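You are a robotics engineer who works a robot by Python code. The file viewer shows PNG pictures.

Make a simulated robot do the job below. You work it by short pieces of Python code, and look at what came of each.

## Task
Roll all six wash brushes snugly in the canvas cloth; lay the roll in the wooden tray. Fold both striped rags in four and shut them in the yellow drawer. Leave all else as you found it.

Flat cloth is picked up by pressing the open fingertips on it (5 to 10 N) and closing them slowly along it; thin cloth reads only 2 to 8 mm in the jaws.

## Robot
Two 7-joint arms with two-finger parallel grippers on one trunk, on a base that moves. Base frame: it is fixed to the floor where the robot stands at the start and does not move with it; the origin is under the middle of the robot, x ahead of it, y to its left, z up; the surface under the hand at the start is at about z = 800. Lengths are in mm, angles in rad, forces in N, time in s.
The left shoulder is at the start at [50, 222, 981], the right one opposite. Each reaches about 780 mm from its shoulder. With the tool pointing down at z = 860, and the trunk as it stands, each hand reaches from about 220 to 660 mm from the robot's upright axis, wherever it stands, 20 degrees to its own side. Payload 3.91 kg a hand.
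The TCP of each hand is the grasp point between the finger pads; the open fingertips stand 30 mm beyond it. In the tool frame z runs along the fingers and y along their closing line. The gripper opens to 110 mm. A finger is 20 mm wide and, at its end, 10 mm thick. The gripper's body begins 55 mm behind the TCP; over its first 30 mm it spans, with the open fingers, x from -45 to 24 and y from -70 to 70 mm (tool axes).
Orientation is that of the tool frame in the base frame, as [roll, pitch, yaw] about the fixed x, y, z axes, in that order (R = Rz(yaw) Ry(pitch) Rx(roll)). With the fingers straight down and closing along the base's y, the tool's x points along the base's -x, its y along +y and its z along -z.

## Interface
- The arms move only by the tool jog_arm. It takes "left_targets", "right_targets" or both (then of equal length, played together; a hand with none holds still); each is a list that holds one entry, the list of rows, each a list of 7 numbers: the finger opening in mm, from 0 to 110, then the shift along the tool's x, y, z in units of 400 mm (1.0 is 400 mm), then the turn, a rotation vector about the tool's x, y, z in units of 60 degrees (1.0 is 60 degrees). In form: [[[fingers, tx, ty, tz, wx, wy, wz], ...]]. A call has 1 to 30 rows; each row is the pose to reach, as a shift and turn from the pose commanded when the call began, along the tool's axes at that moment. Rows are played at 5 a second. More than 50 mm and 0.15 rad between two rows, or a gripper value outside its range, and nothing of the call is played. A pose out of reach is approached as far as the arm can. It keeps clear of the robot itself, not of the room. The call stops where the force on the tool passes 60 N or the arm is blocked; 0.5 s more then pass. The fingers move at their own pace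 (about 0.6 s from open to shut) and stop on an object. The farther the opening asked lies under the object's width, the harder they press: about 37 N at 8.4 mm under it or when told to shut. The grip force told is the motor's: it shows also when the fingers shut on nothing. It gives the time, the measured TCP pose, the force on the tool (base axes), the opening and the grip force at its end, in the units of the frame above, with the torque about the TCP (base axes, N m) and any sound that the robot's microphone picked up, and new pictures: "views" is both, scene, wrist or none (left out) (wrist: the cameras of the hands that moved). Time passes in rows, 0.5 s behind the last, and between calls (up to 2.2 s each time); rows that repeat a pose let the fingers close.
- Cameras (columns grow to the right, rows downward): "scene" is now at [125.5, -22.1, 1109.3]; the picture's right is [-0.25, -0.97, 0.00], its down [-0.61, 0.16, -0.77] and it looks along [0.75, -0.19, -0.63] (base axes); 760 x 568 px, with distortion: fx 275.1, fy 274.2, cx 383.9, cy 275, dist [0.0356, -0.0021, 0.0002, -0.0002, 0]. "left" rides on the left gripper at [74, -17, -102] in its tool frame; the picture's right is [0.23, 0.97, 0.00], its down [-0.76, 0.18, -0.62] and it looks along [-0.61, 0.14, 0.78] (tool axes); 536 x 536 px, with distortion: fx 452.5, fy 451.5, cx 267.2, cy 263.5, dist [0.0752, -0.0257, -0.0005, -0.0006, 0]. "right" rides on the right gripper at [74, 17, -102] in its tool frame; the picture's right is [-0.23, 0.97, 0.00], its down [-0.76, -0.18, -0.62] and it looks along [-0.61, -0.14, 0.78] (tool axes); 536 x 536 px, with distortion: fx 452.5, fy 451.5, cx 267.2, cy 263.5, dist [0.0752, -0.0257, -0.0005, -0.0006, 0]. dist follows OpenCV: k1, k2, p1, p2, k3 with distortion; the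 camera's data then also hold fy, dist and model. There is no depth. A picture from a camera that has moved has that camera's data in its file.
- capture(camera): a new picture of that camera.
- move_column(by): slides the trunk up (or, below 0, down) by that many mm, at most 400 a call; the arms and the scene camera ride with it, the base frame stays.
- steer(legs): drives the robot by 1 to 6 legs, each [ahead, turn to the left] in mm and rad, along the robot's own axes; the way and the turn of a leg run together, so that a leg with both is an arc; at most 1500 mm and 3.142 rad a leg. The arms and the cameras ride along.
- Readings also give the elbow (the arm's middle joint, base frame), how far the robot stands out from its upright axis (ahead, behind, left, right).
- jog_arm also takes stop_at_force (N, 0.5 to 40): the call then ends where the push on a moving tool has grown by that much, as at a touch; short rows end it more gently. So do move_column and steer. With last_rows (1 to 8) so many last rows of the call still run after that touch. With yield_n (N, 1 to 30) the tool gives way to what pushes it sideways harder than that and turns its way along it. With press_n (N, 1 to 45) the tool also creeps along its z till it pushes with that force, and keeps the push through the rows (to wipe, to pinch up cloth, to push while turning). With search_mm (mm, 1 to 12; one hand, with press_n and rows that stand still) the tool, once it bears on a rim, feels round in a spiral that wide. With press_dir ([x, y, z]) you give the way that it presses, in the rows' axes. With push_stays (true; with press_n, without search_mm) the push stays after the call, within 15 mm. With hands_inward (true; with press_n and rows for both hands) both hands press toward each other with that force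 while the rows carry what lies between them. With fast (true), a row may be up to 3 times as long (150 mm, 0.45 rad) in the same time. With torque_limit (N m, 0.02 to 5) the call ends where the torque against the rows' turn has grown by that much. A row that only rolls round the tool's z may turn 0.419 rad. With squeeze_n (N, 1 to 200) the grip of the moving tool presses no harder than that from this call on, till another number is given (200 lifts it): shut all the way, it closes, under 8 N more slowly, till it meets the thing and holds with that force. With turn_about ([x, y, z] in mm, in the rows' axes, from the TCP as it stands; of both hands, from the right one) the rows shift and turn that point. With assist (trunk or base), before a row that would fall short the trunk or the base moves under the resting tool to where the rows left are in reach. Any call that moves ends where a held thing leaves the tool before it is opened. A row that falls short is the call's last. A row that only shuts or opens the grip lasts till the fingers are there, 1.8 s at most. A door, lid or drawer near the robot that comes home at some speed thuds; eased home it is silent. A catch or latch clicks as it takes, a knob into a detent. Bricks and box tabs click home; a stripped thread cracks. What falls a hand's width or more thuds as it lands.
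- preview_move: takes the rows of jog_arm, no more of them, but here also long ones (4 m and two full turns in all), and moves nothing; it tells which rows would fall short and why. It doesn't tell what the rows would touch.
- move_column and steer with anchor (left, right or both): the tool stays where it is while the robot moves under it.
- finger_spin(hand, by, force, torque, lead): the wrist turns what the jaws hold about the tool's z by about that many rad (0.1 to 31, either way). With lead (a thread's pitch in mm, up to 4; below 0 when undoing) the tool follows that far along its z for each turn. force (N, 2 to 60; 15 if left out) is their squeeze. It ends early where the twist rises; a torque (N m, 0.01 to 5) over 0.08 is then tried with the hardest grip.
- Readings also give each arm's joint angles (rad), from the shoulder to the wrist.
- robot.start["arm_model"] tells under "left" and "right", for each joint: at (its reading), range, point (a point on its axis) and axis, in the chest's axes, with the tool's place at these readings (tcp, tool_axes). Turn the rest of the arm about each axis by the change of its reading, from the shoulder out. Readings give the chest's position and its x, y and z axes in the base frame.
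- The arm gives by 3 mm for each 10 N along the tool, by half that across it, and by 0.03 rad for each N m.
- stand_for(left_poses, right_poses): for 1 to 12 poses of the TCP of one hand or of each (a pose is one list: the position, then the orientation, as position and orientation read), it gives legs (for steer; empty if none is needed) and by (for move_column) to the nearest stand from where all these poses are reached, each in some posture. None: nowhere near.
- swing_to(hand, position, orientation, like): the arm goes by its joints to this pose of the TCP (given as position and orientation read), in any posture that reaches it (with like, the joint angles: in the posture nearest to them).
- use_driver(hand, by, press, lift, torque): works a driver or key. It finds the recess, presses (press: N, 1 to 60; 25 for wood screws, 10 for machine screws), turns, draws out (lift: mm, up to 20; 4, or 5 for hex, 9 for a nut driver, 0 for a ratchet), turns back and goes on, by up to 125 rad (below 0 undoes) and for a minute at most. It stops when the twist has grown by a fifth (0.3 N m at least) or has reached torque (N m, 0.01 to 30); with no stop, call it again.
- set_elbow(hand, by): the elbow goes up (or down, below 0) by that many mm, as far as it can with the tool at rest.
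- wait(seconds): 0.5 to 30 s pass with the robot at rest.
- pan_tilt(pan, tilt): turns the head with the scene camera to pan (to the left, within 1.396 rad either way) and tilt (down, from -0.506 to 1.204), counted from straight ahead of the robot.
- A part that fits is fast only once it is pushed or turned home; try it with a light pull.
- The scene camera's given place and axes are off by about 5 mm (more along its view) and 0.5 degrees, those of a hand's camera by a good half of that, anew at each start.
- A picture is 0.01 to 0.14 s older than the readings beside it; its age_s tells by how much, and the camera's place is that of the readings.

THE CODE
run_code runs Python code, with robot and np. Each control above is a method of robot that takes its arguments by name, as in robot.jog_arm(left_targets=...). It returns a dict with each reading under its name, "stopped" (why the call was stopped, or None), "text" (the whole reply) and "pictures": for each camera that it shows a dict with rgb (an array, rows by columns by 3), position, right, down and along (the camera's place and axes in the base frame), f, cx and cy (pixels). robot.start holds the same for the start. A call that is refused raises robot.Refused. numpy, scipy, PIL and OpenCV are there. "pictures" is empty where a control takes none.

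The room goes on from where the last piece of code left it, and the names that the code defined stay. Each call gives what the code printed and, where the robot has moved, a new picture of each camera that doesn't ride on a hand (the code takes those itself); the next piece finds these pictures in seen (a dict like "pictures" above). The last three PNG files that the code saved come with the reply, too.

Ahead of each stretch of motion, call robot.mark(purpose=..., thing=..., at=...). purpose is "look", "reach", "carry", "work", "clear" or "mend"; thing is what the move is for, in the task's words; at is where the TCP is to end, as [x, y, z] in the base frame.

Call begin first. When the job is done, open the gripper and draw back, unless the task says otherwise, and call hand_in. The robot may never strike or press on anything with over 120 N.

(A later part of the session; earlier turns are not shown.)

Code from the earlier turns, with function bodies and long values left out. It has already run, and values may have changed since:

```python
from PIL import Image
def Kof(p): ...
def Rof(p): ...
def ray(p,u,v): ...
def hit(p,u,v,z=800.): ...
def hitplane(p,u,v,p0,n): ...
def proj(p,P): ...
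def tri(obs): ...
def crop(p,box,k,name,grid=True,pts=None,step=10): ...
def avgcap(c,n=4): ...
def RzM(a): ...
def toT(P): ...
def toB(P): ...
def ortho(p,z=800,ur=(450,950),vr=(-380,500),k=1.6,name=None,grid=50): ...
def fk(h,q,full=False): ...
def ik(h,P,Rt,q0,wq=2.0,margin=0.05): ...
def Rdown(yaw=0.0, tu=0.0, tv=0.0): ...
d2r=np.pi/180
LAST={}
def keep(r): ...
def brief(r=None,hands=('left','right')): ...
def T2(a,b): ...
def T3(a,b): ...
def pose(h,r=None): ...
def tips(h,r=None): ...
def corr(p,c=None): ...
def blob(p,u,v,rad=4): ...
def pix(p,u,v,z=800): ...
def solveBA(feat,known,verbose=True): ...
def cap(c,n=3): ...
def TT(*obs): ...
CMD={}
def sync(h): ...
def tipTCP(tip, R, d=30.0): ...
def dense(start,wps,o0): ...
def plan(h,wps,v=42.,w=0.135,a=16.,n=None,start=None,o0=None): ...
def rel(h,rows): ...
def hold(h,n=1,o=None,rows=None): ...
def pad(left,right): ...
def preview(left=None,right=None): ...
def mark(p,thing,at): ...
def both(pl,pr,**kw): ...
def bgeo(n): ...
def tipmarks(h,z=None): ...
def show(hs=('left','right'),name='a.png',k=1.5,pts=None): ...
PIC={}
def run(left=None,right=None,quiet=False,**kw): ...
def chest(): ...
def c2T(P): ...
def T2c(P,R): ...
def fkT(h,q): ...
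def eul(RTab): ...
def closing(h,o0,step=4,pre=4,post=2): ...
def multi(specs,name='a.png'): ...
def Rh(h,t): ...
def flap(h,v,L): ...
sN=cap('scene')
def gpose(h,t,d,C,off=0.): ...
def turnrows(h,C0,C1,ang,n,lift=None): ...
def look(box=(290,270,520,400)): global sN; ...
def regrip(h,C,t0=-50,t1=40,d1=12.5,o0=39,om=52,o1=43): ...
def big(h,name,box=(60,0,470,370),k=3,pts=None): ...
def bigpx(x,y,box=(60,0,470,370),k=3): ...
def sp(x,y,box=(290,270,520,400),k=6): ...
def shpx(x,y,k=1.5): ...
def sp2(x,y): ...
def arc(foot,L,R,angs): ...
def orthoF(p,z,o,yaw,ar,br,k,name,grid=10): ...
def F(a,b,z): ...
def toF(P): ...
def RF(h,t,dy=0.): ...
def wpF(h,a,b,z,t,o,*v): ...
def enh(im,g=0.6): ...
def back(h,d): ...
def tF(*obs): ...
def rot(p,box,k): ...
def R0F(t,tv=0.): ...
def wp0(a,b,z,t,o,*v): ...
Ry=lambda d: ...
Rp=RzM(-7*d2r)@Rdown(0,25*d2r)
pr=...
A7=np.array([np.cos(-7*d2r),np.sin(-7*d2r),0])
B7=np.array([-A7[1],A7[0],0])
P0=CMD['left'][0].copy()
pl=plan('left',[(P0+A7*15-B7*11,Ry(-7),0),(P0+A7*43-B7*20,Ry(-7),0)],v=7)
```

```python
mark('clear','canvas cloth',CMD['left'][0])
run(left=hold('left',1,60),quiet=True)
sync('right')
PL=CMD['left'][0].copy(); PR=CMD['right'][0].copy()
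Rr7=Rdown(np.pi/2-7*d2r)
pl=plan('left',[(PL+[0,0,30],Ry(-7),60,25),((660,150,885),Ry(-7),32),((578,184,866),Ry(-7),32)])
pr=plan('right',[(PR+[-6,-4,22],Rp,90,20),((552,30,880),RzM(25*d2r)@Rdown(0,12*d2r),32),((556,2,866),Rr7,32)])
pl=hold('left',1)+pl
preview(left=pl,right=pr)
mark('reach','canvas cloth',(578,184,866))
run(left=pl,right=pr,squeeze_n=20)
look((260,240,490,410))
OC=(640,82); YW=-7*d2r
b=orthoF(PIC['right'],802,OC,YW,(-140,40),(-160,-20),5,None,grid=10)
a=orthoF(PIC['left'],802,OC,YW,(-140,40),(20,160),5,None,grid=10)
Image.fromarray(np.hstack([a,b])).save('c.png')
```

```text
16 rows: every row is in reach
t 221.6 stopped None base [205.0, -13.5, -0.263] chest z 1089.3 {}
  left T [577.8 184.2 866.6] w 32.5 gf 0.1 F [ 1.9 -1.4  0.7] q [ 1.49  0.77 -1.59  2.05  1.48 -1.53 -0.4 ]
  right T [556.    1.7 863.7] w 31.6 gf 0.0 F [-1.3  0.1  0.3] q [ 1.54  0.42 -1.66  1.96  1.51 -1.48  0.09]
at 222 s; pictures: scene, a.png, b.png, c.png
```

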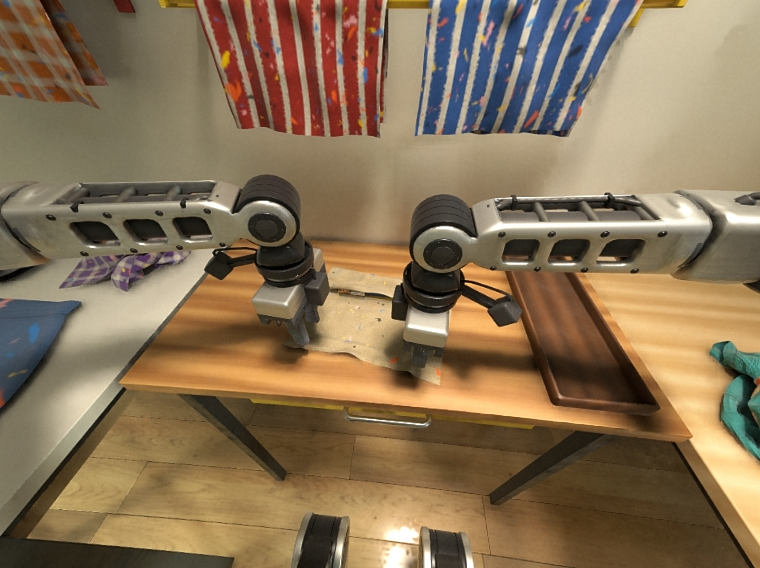

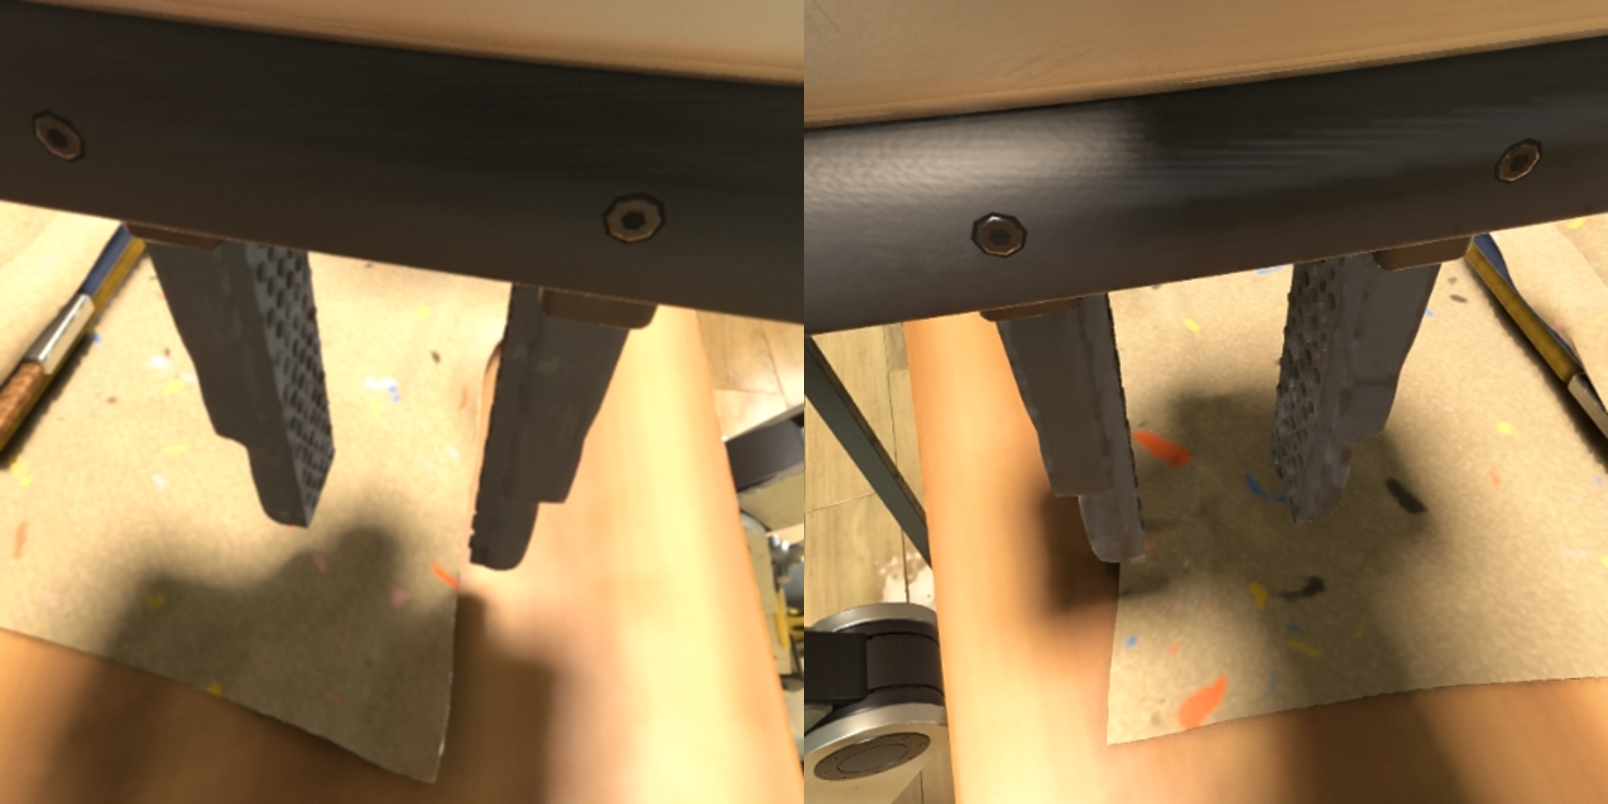

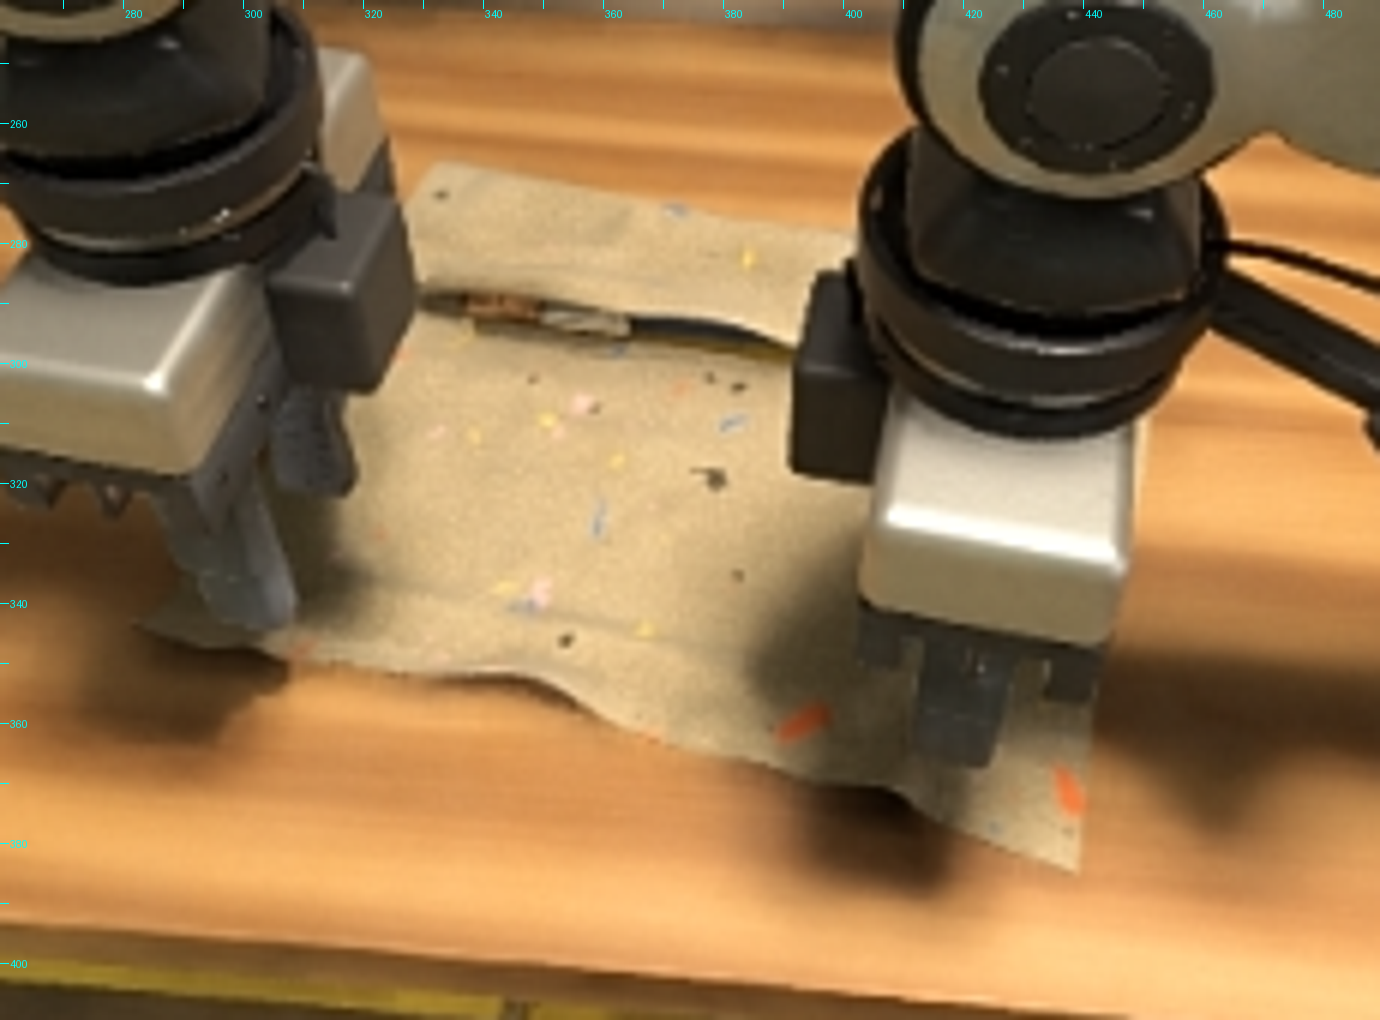

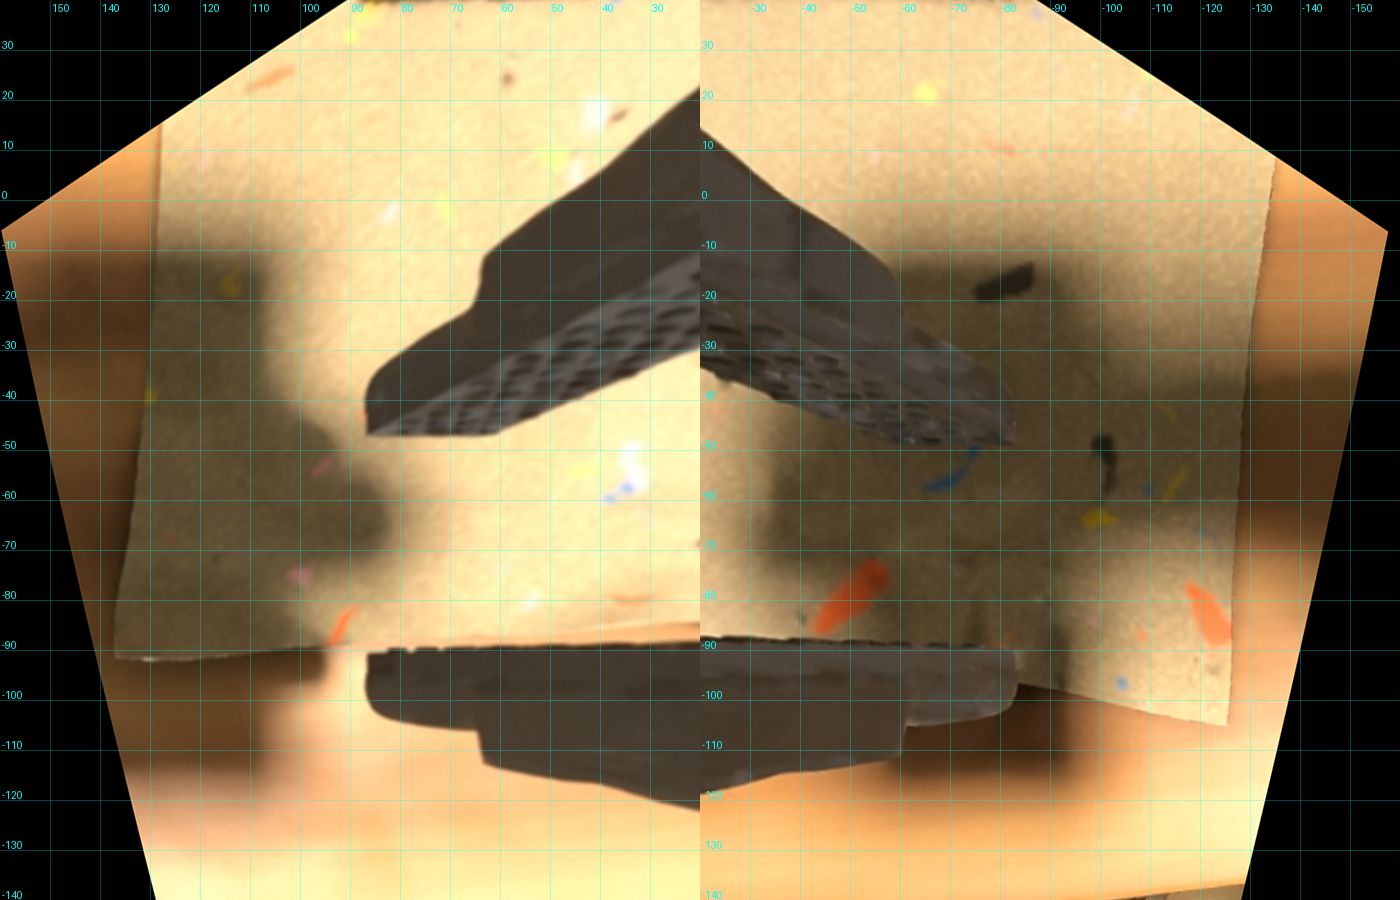

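```python
orthoF(sN,812,OC,YW,(-120,130),(-160,160),4,'a.png',grid=10)
print(toF(CMD['left'][0]),toF(toT(pose('right')[0])))
b=orthoF(PIC['right'],812,OC,YW,(0,120),(-100,50),5,None,grid=10)
a=orthoF(PIC['left'],812,OC,YW,(0,120),(-30,120),5,None,grid=10)
Image.fromarray(np.hstack([a,b])).save('c.png')
```

```text
[-74.   93.7 866. ] [-73.6 -89.9 863.7]
at 222 s; pictures: a.png, c.png
```

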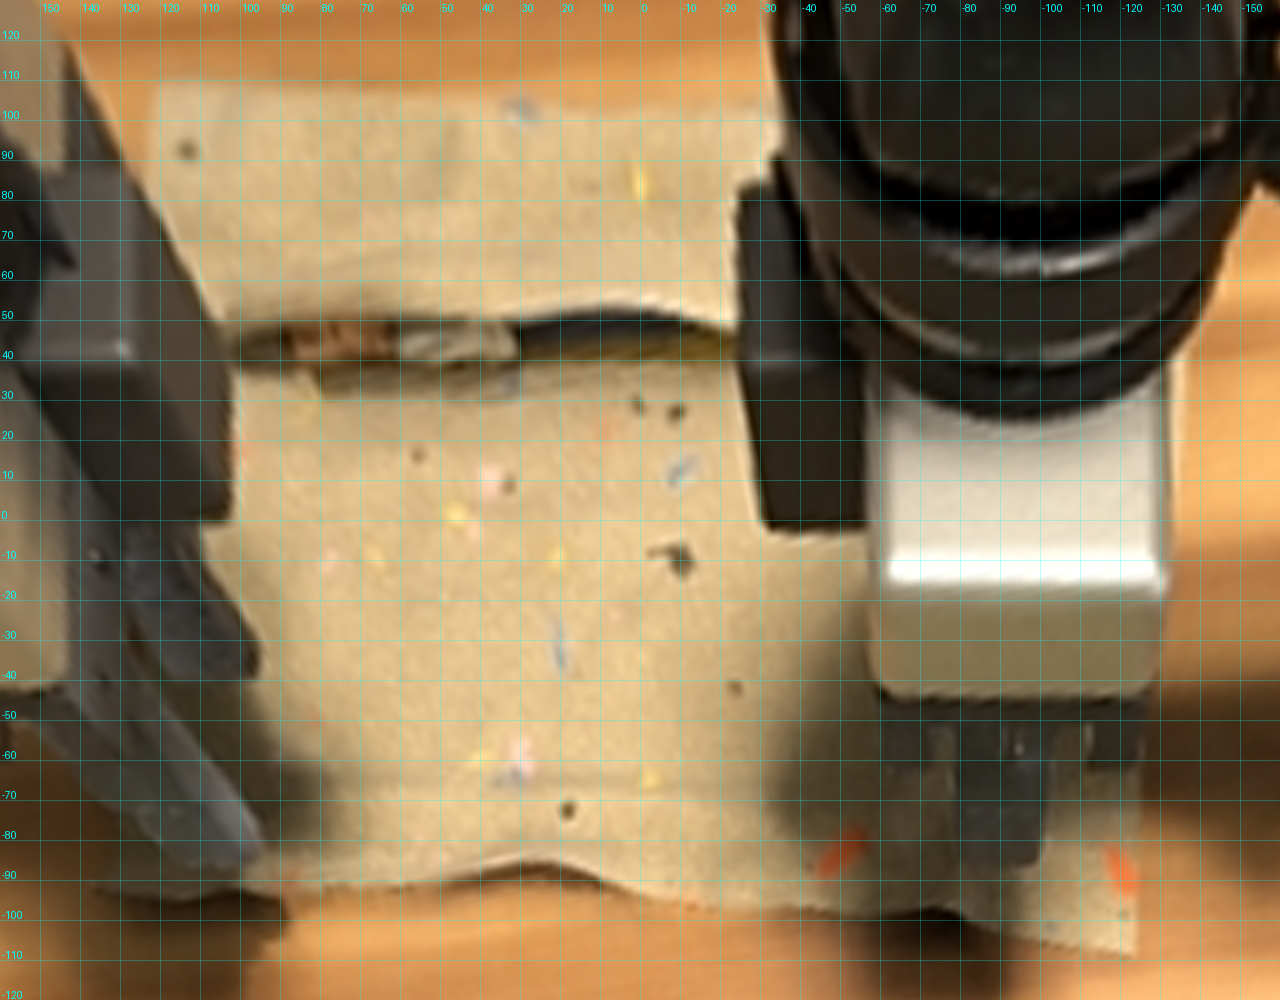

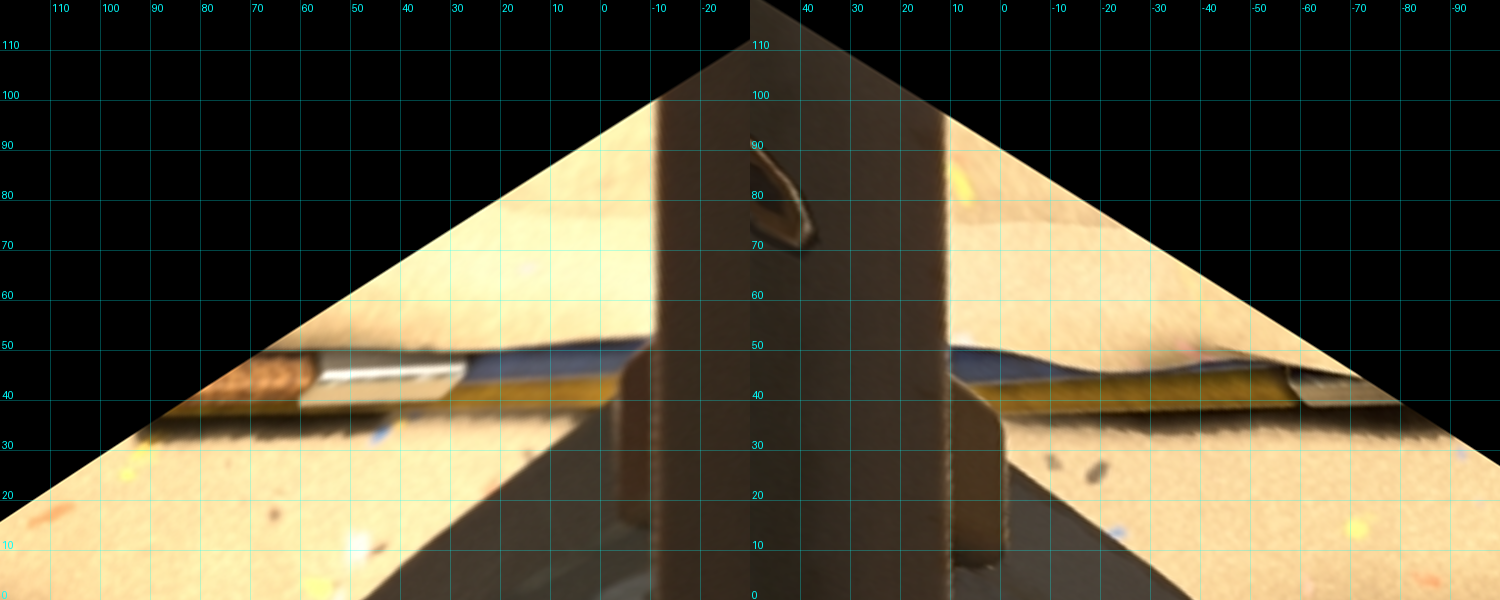

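```python
sync('right')
RL=Rdown(-np.pi/2+YW); RR=Rdown(np.pi/2+YW)
pl,pr=both([(F(-68.5,91,848),RL,32),(F(-68.5,91,833.3),RL,32,8)],[(F(-77,-92,848),RR,32),(F(-77,-92,833.3),RR,32,8)],v=14)
mark('reach','canvas cloth',F(-68.5,91,833.3))
run(left=pl,right=pr,quiet=False)
mark('work','canvas cloth',F(-68.5,91,831))
run(left=closing('left',32),right=closing('right',32),press_n=7,squeeze_n=20)
look((260,240,490,410))
```

```text
t 222.8 stopped None base [205.0, -13.5, -0.263] chest z 1089.3 {}
  left T [582.4 180.8 834. ] w 32.5 gf 0.0 F [ 1.9 -0.5  1.3] q [ 1.42  0.74 -1.62  2.01  1.4  -1.48 -0.42]
  right T [ 5.525e+02 -1.000e-01  8.339e+02] w 31.6 gf 0.0 F [-1.2  0.1  1.5] q [ 1.48  0.42 -1.7   1.96  1.43 -1.44  0.1 ]
  resync left 1.7 0.003
  resync right 2.4 0.002
t 227.4 stopped None base [205.1, -13.5, -0.263] chest z 1089.2 {}
  left T [583.2 180.7 831.6] w 1.9 gf 19.5 F [ 0.6 -0.2  5.5] q [ 1.42  0.74 -1.62  2.    1.4  -1.48 -0.42]
  right T [5.528e+02 1.000e-01 8.309e+02] w 1.9 gf 19.0 F [-0.7 -0.7  5.3] q [ 1.48  0.41 -1.7   1.95  1.43 -1.44  0.1 ]
at 227 s; pictures: scene, a.png, b.png
```

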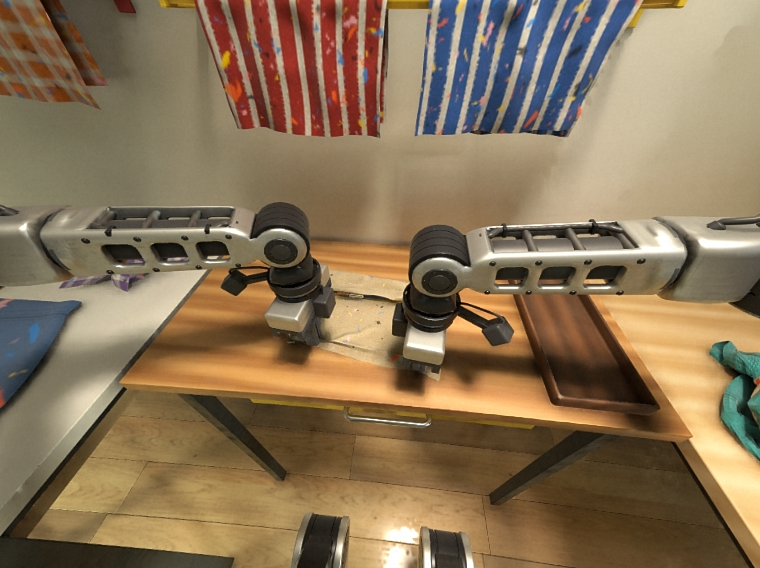

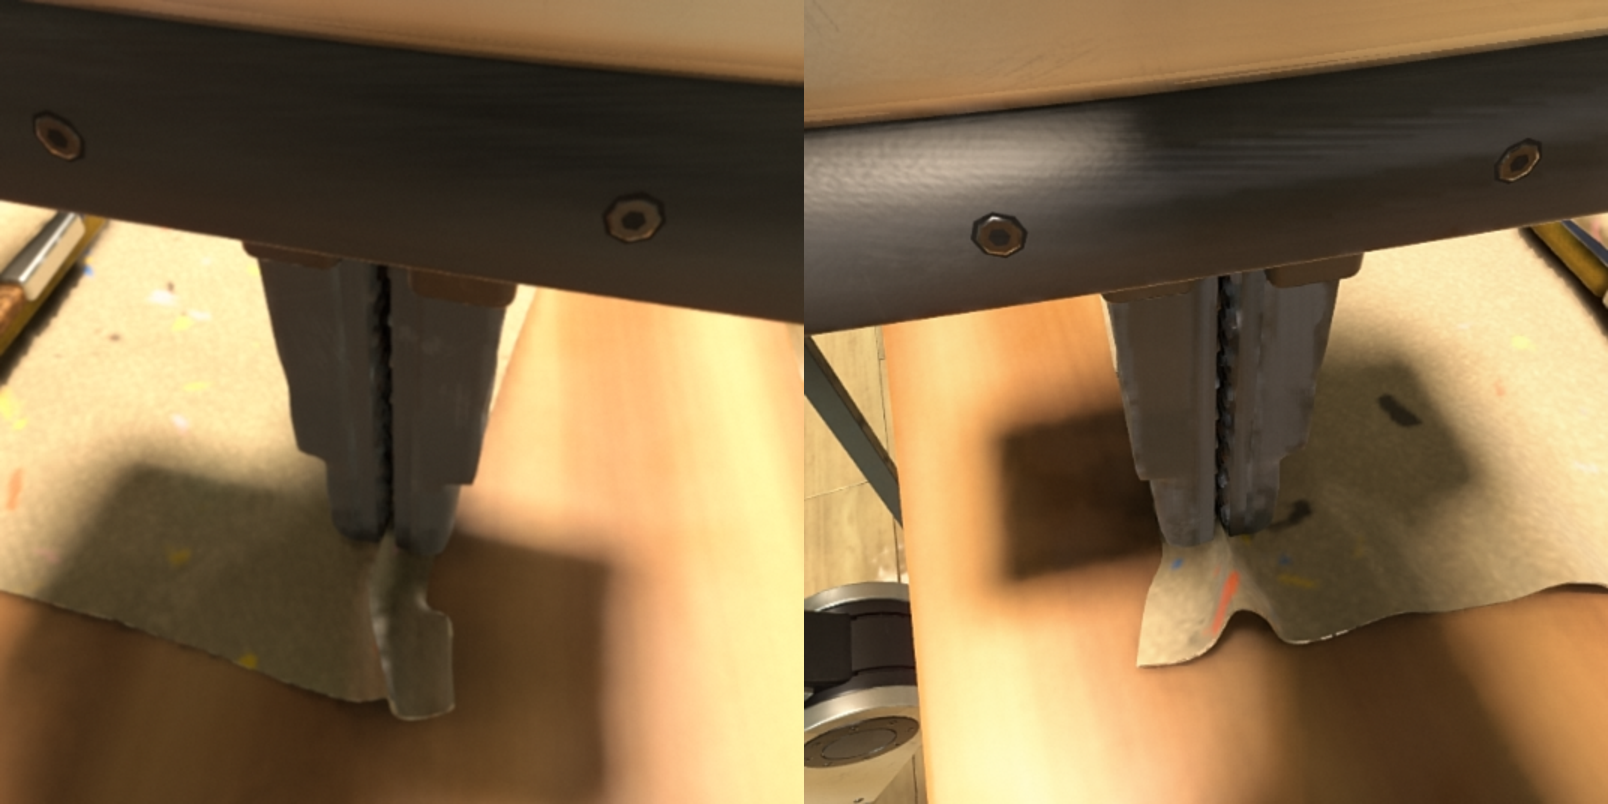

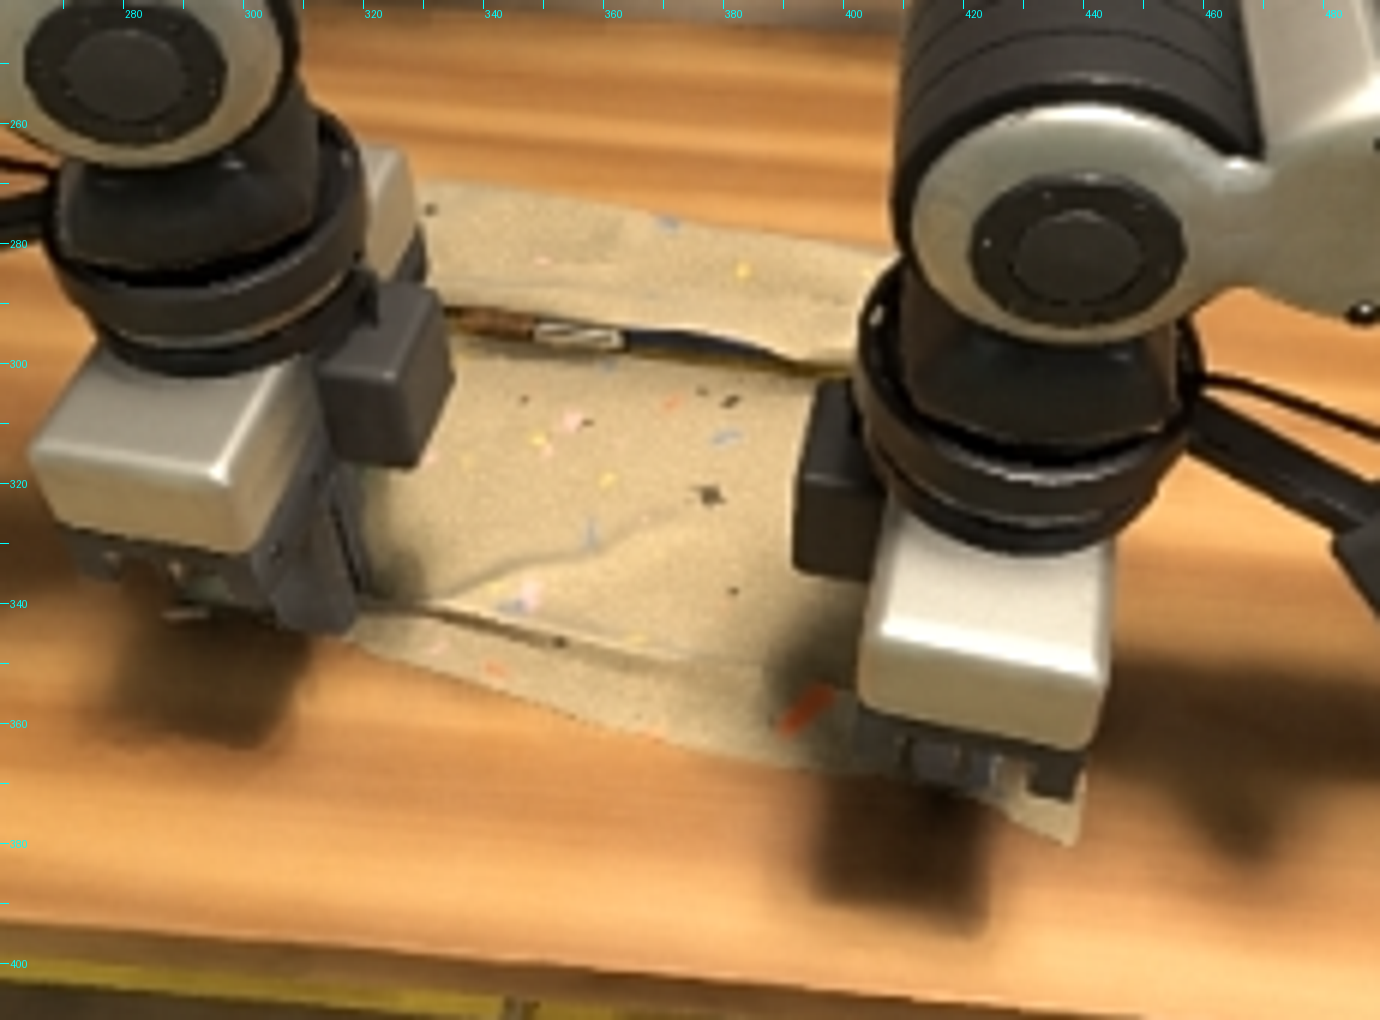

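```python
pl,pr=both([wpF('left',-76,91,810,0,0),wpF('left',-122,91,822,0,0)],[wpF('right',-84,-92,810,0,0),wpF('right',-130,-92,822,0,0)],v=12)
preview(left=pl,right=pr)
mark('work','canvas cloth',pl[-1][0])
run(left=pl,right=pr)
look((260,260,490,430))
orthoF(sN,812,OC,YW,(-160,90),(-160,160),4,'c.png',grid=10);
```

```text
6 rows: every row is in reach
t 229.2 stopped None base [205.0, -13.5, -0.263] chest z 1089.3 {}
  left T [529.4 187.7 849.4] w 1.9 gf 19.5 F [ 2.7 -0.2 -0.3] q [ 1.43  0.83 -1.61  2.23  1.41 -1.52 -0.28]
  right T [499.6   6.4 849.8] w 1.9 gf 18.8 F [-0.2 -0.9  0.3] q [ 1.49  0.4  -1.68  2.13  1.44 -1.49  0.29]
at 229 s; pictures: scene, a.png, b.png, c.png
```

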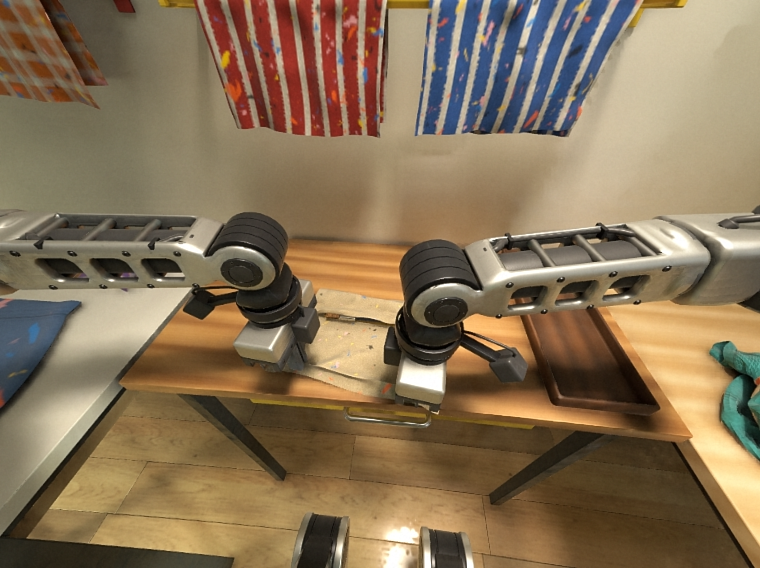

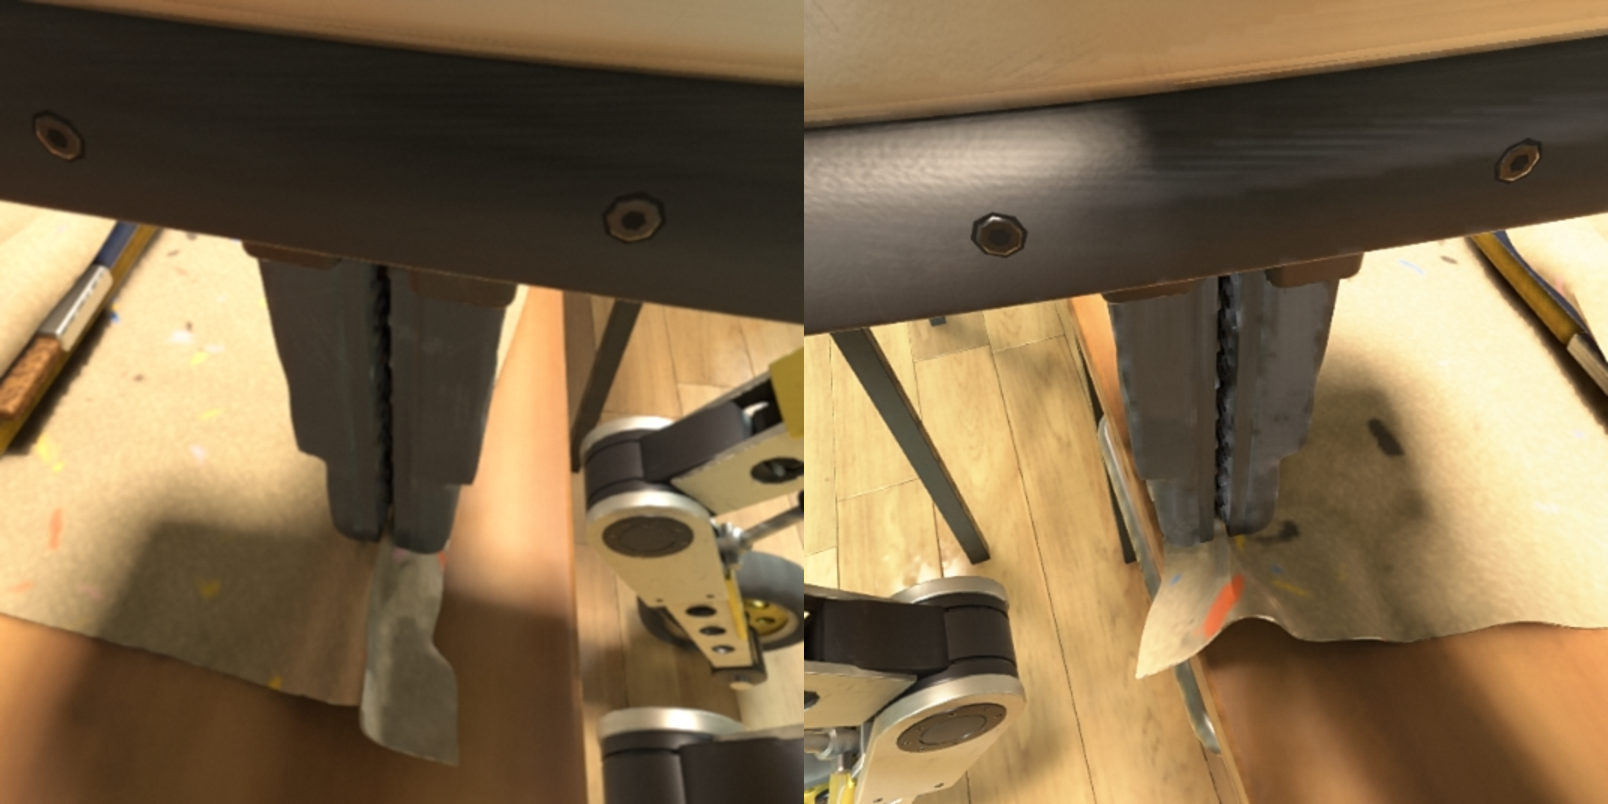

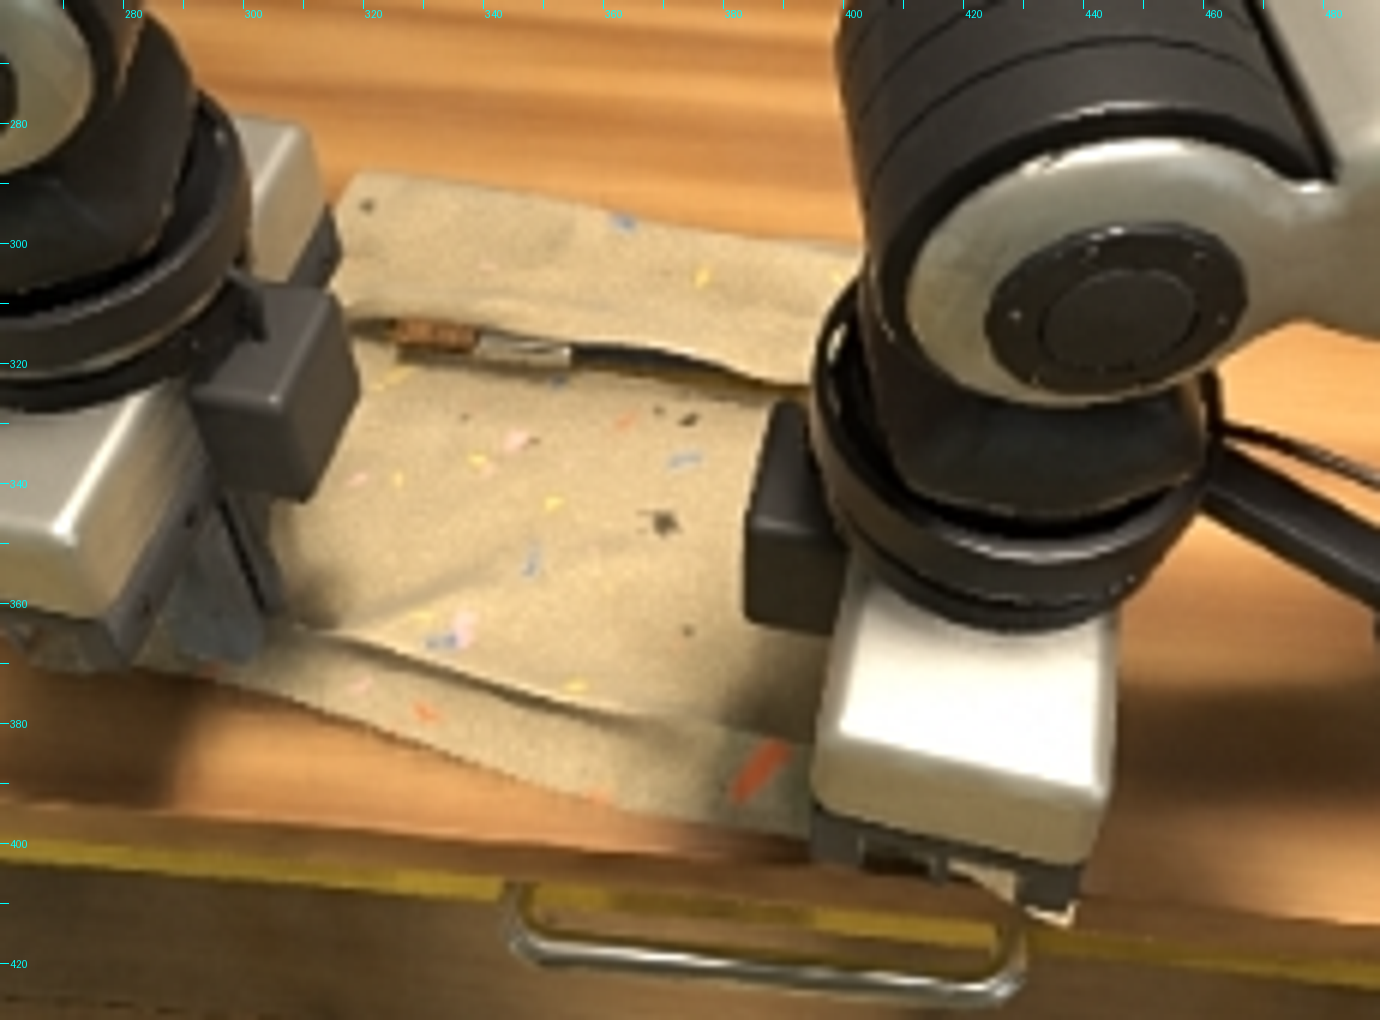

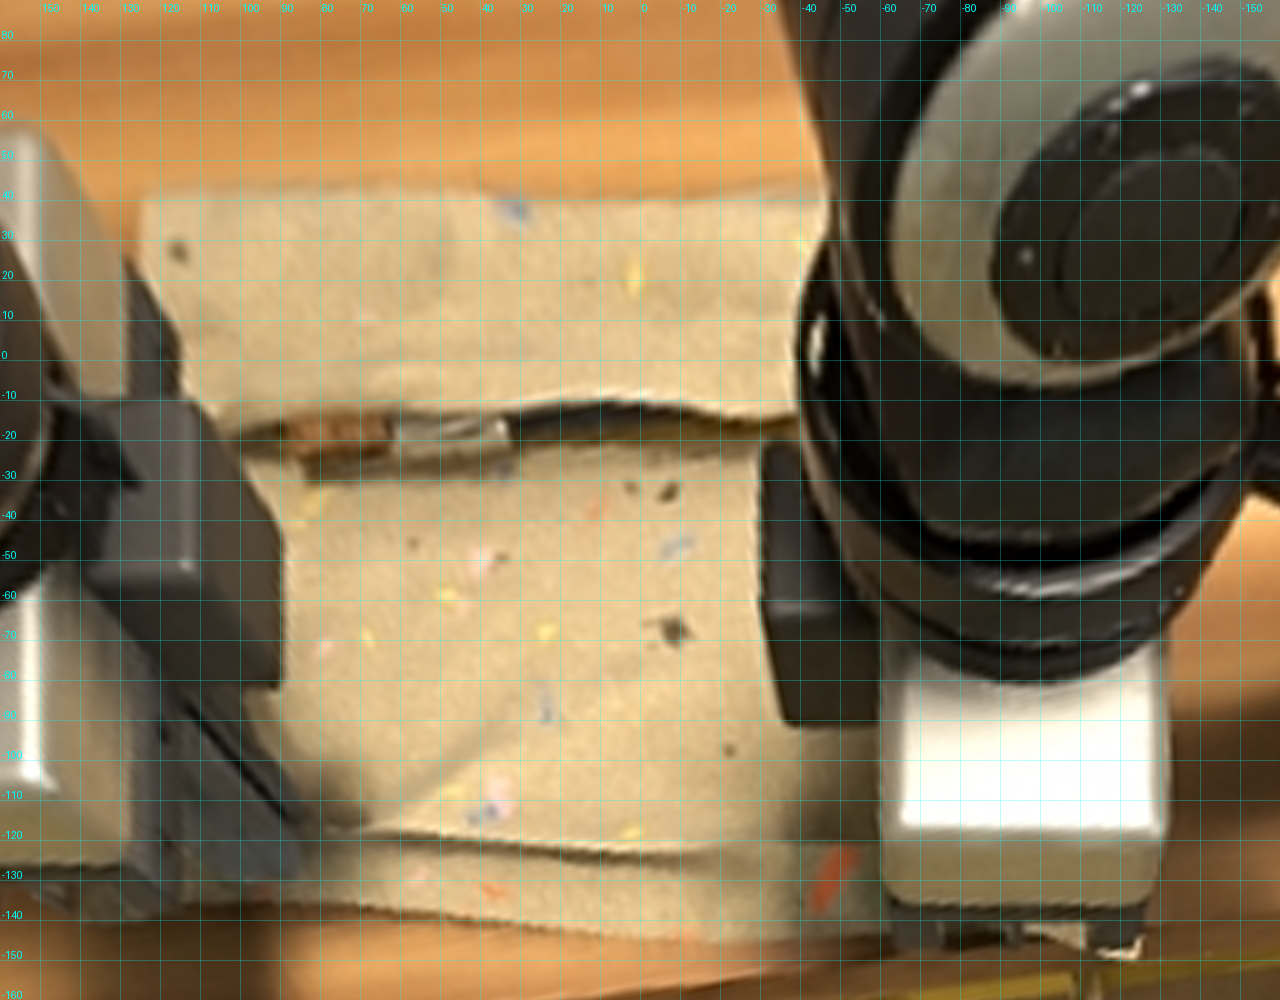

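```python
PLp=[(-108,848,0),(-72,878,0),(-28,888,0),(14,876,-4),(44,848,-12),(60,811,-20)]
PRp=[(-115,850,0),(-75,883,0),(-24,894,0),(26,882,-4),(64,850,-12),(83,811,-20)]
pl,pr=both([wpF('left',a,92.5,z,t,0) for a,z,t in PLp],[wpF('right',a,-93.5,z,t,0) for a,z,t in PRp],v=20,w=0.09)
preview(left=pl,right=pr)
mark('work','canvas cloth',pl[-1][0])
run(left=pl,right=pr)
look((260,240,490,410))
orthoF(sN,812,OC,YW,(-80,130),(-160,160),4,'c.png',grid=10);
```

```text
16 rows: every row is in reach
t 232.8 stopped None base [205.0, -13.5, -0.263] chest z 1088.0 {}
  left T [719.8 165.  837.3] w 1.9 gf 19.0 F [ 0.7 -1.1  1.9] q [ 1.44  0.24 -1.57  0.86  1.66 -1.77 -1.05]
  right T [720.1 -22.6 836.6] w 1.9 gf 18.8 F [-2.6 -1.1  1.3] q [ 1.43  0.08 -1.56  0.73  1.72 -1.71 -0.79]
at 233 s; pictures: scene, a.png, b.png, c.png
```

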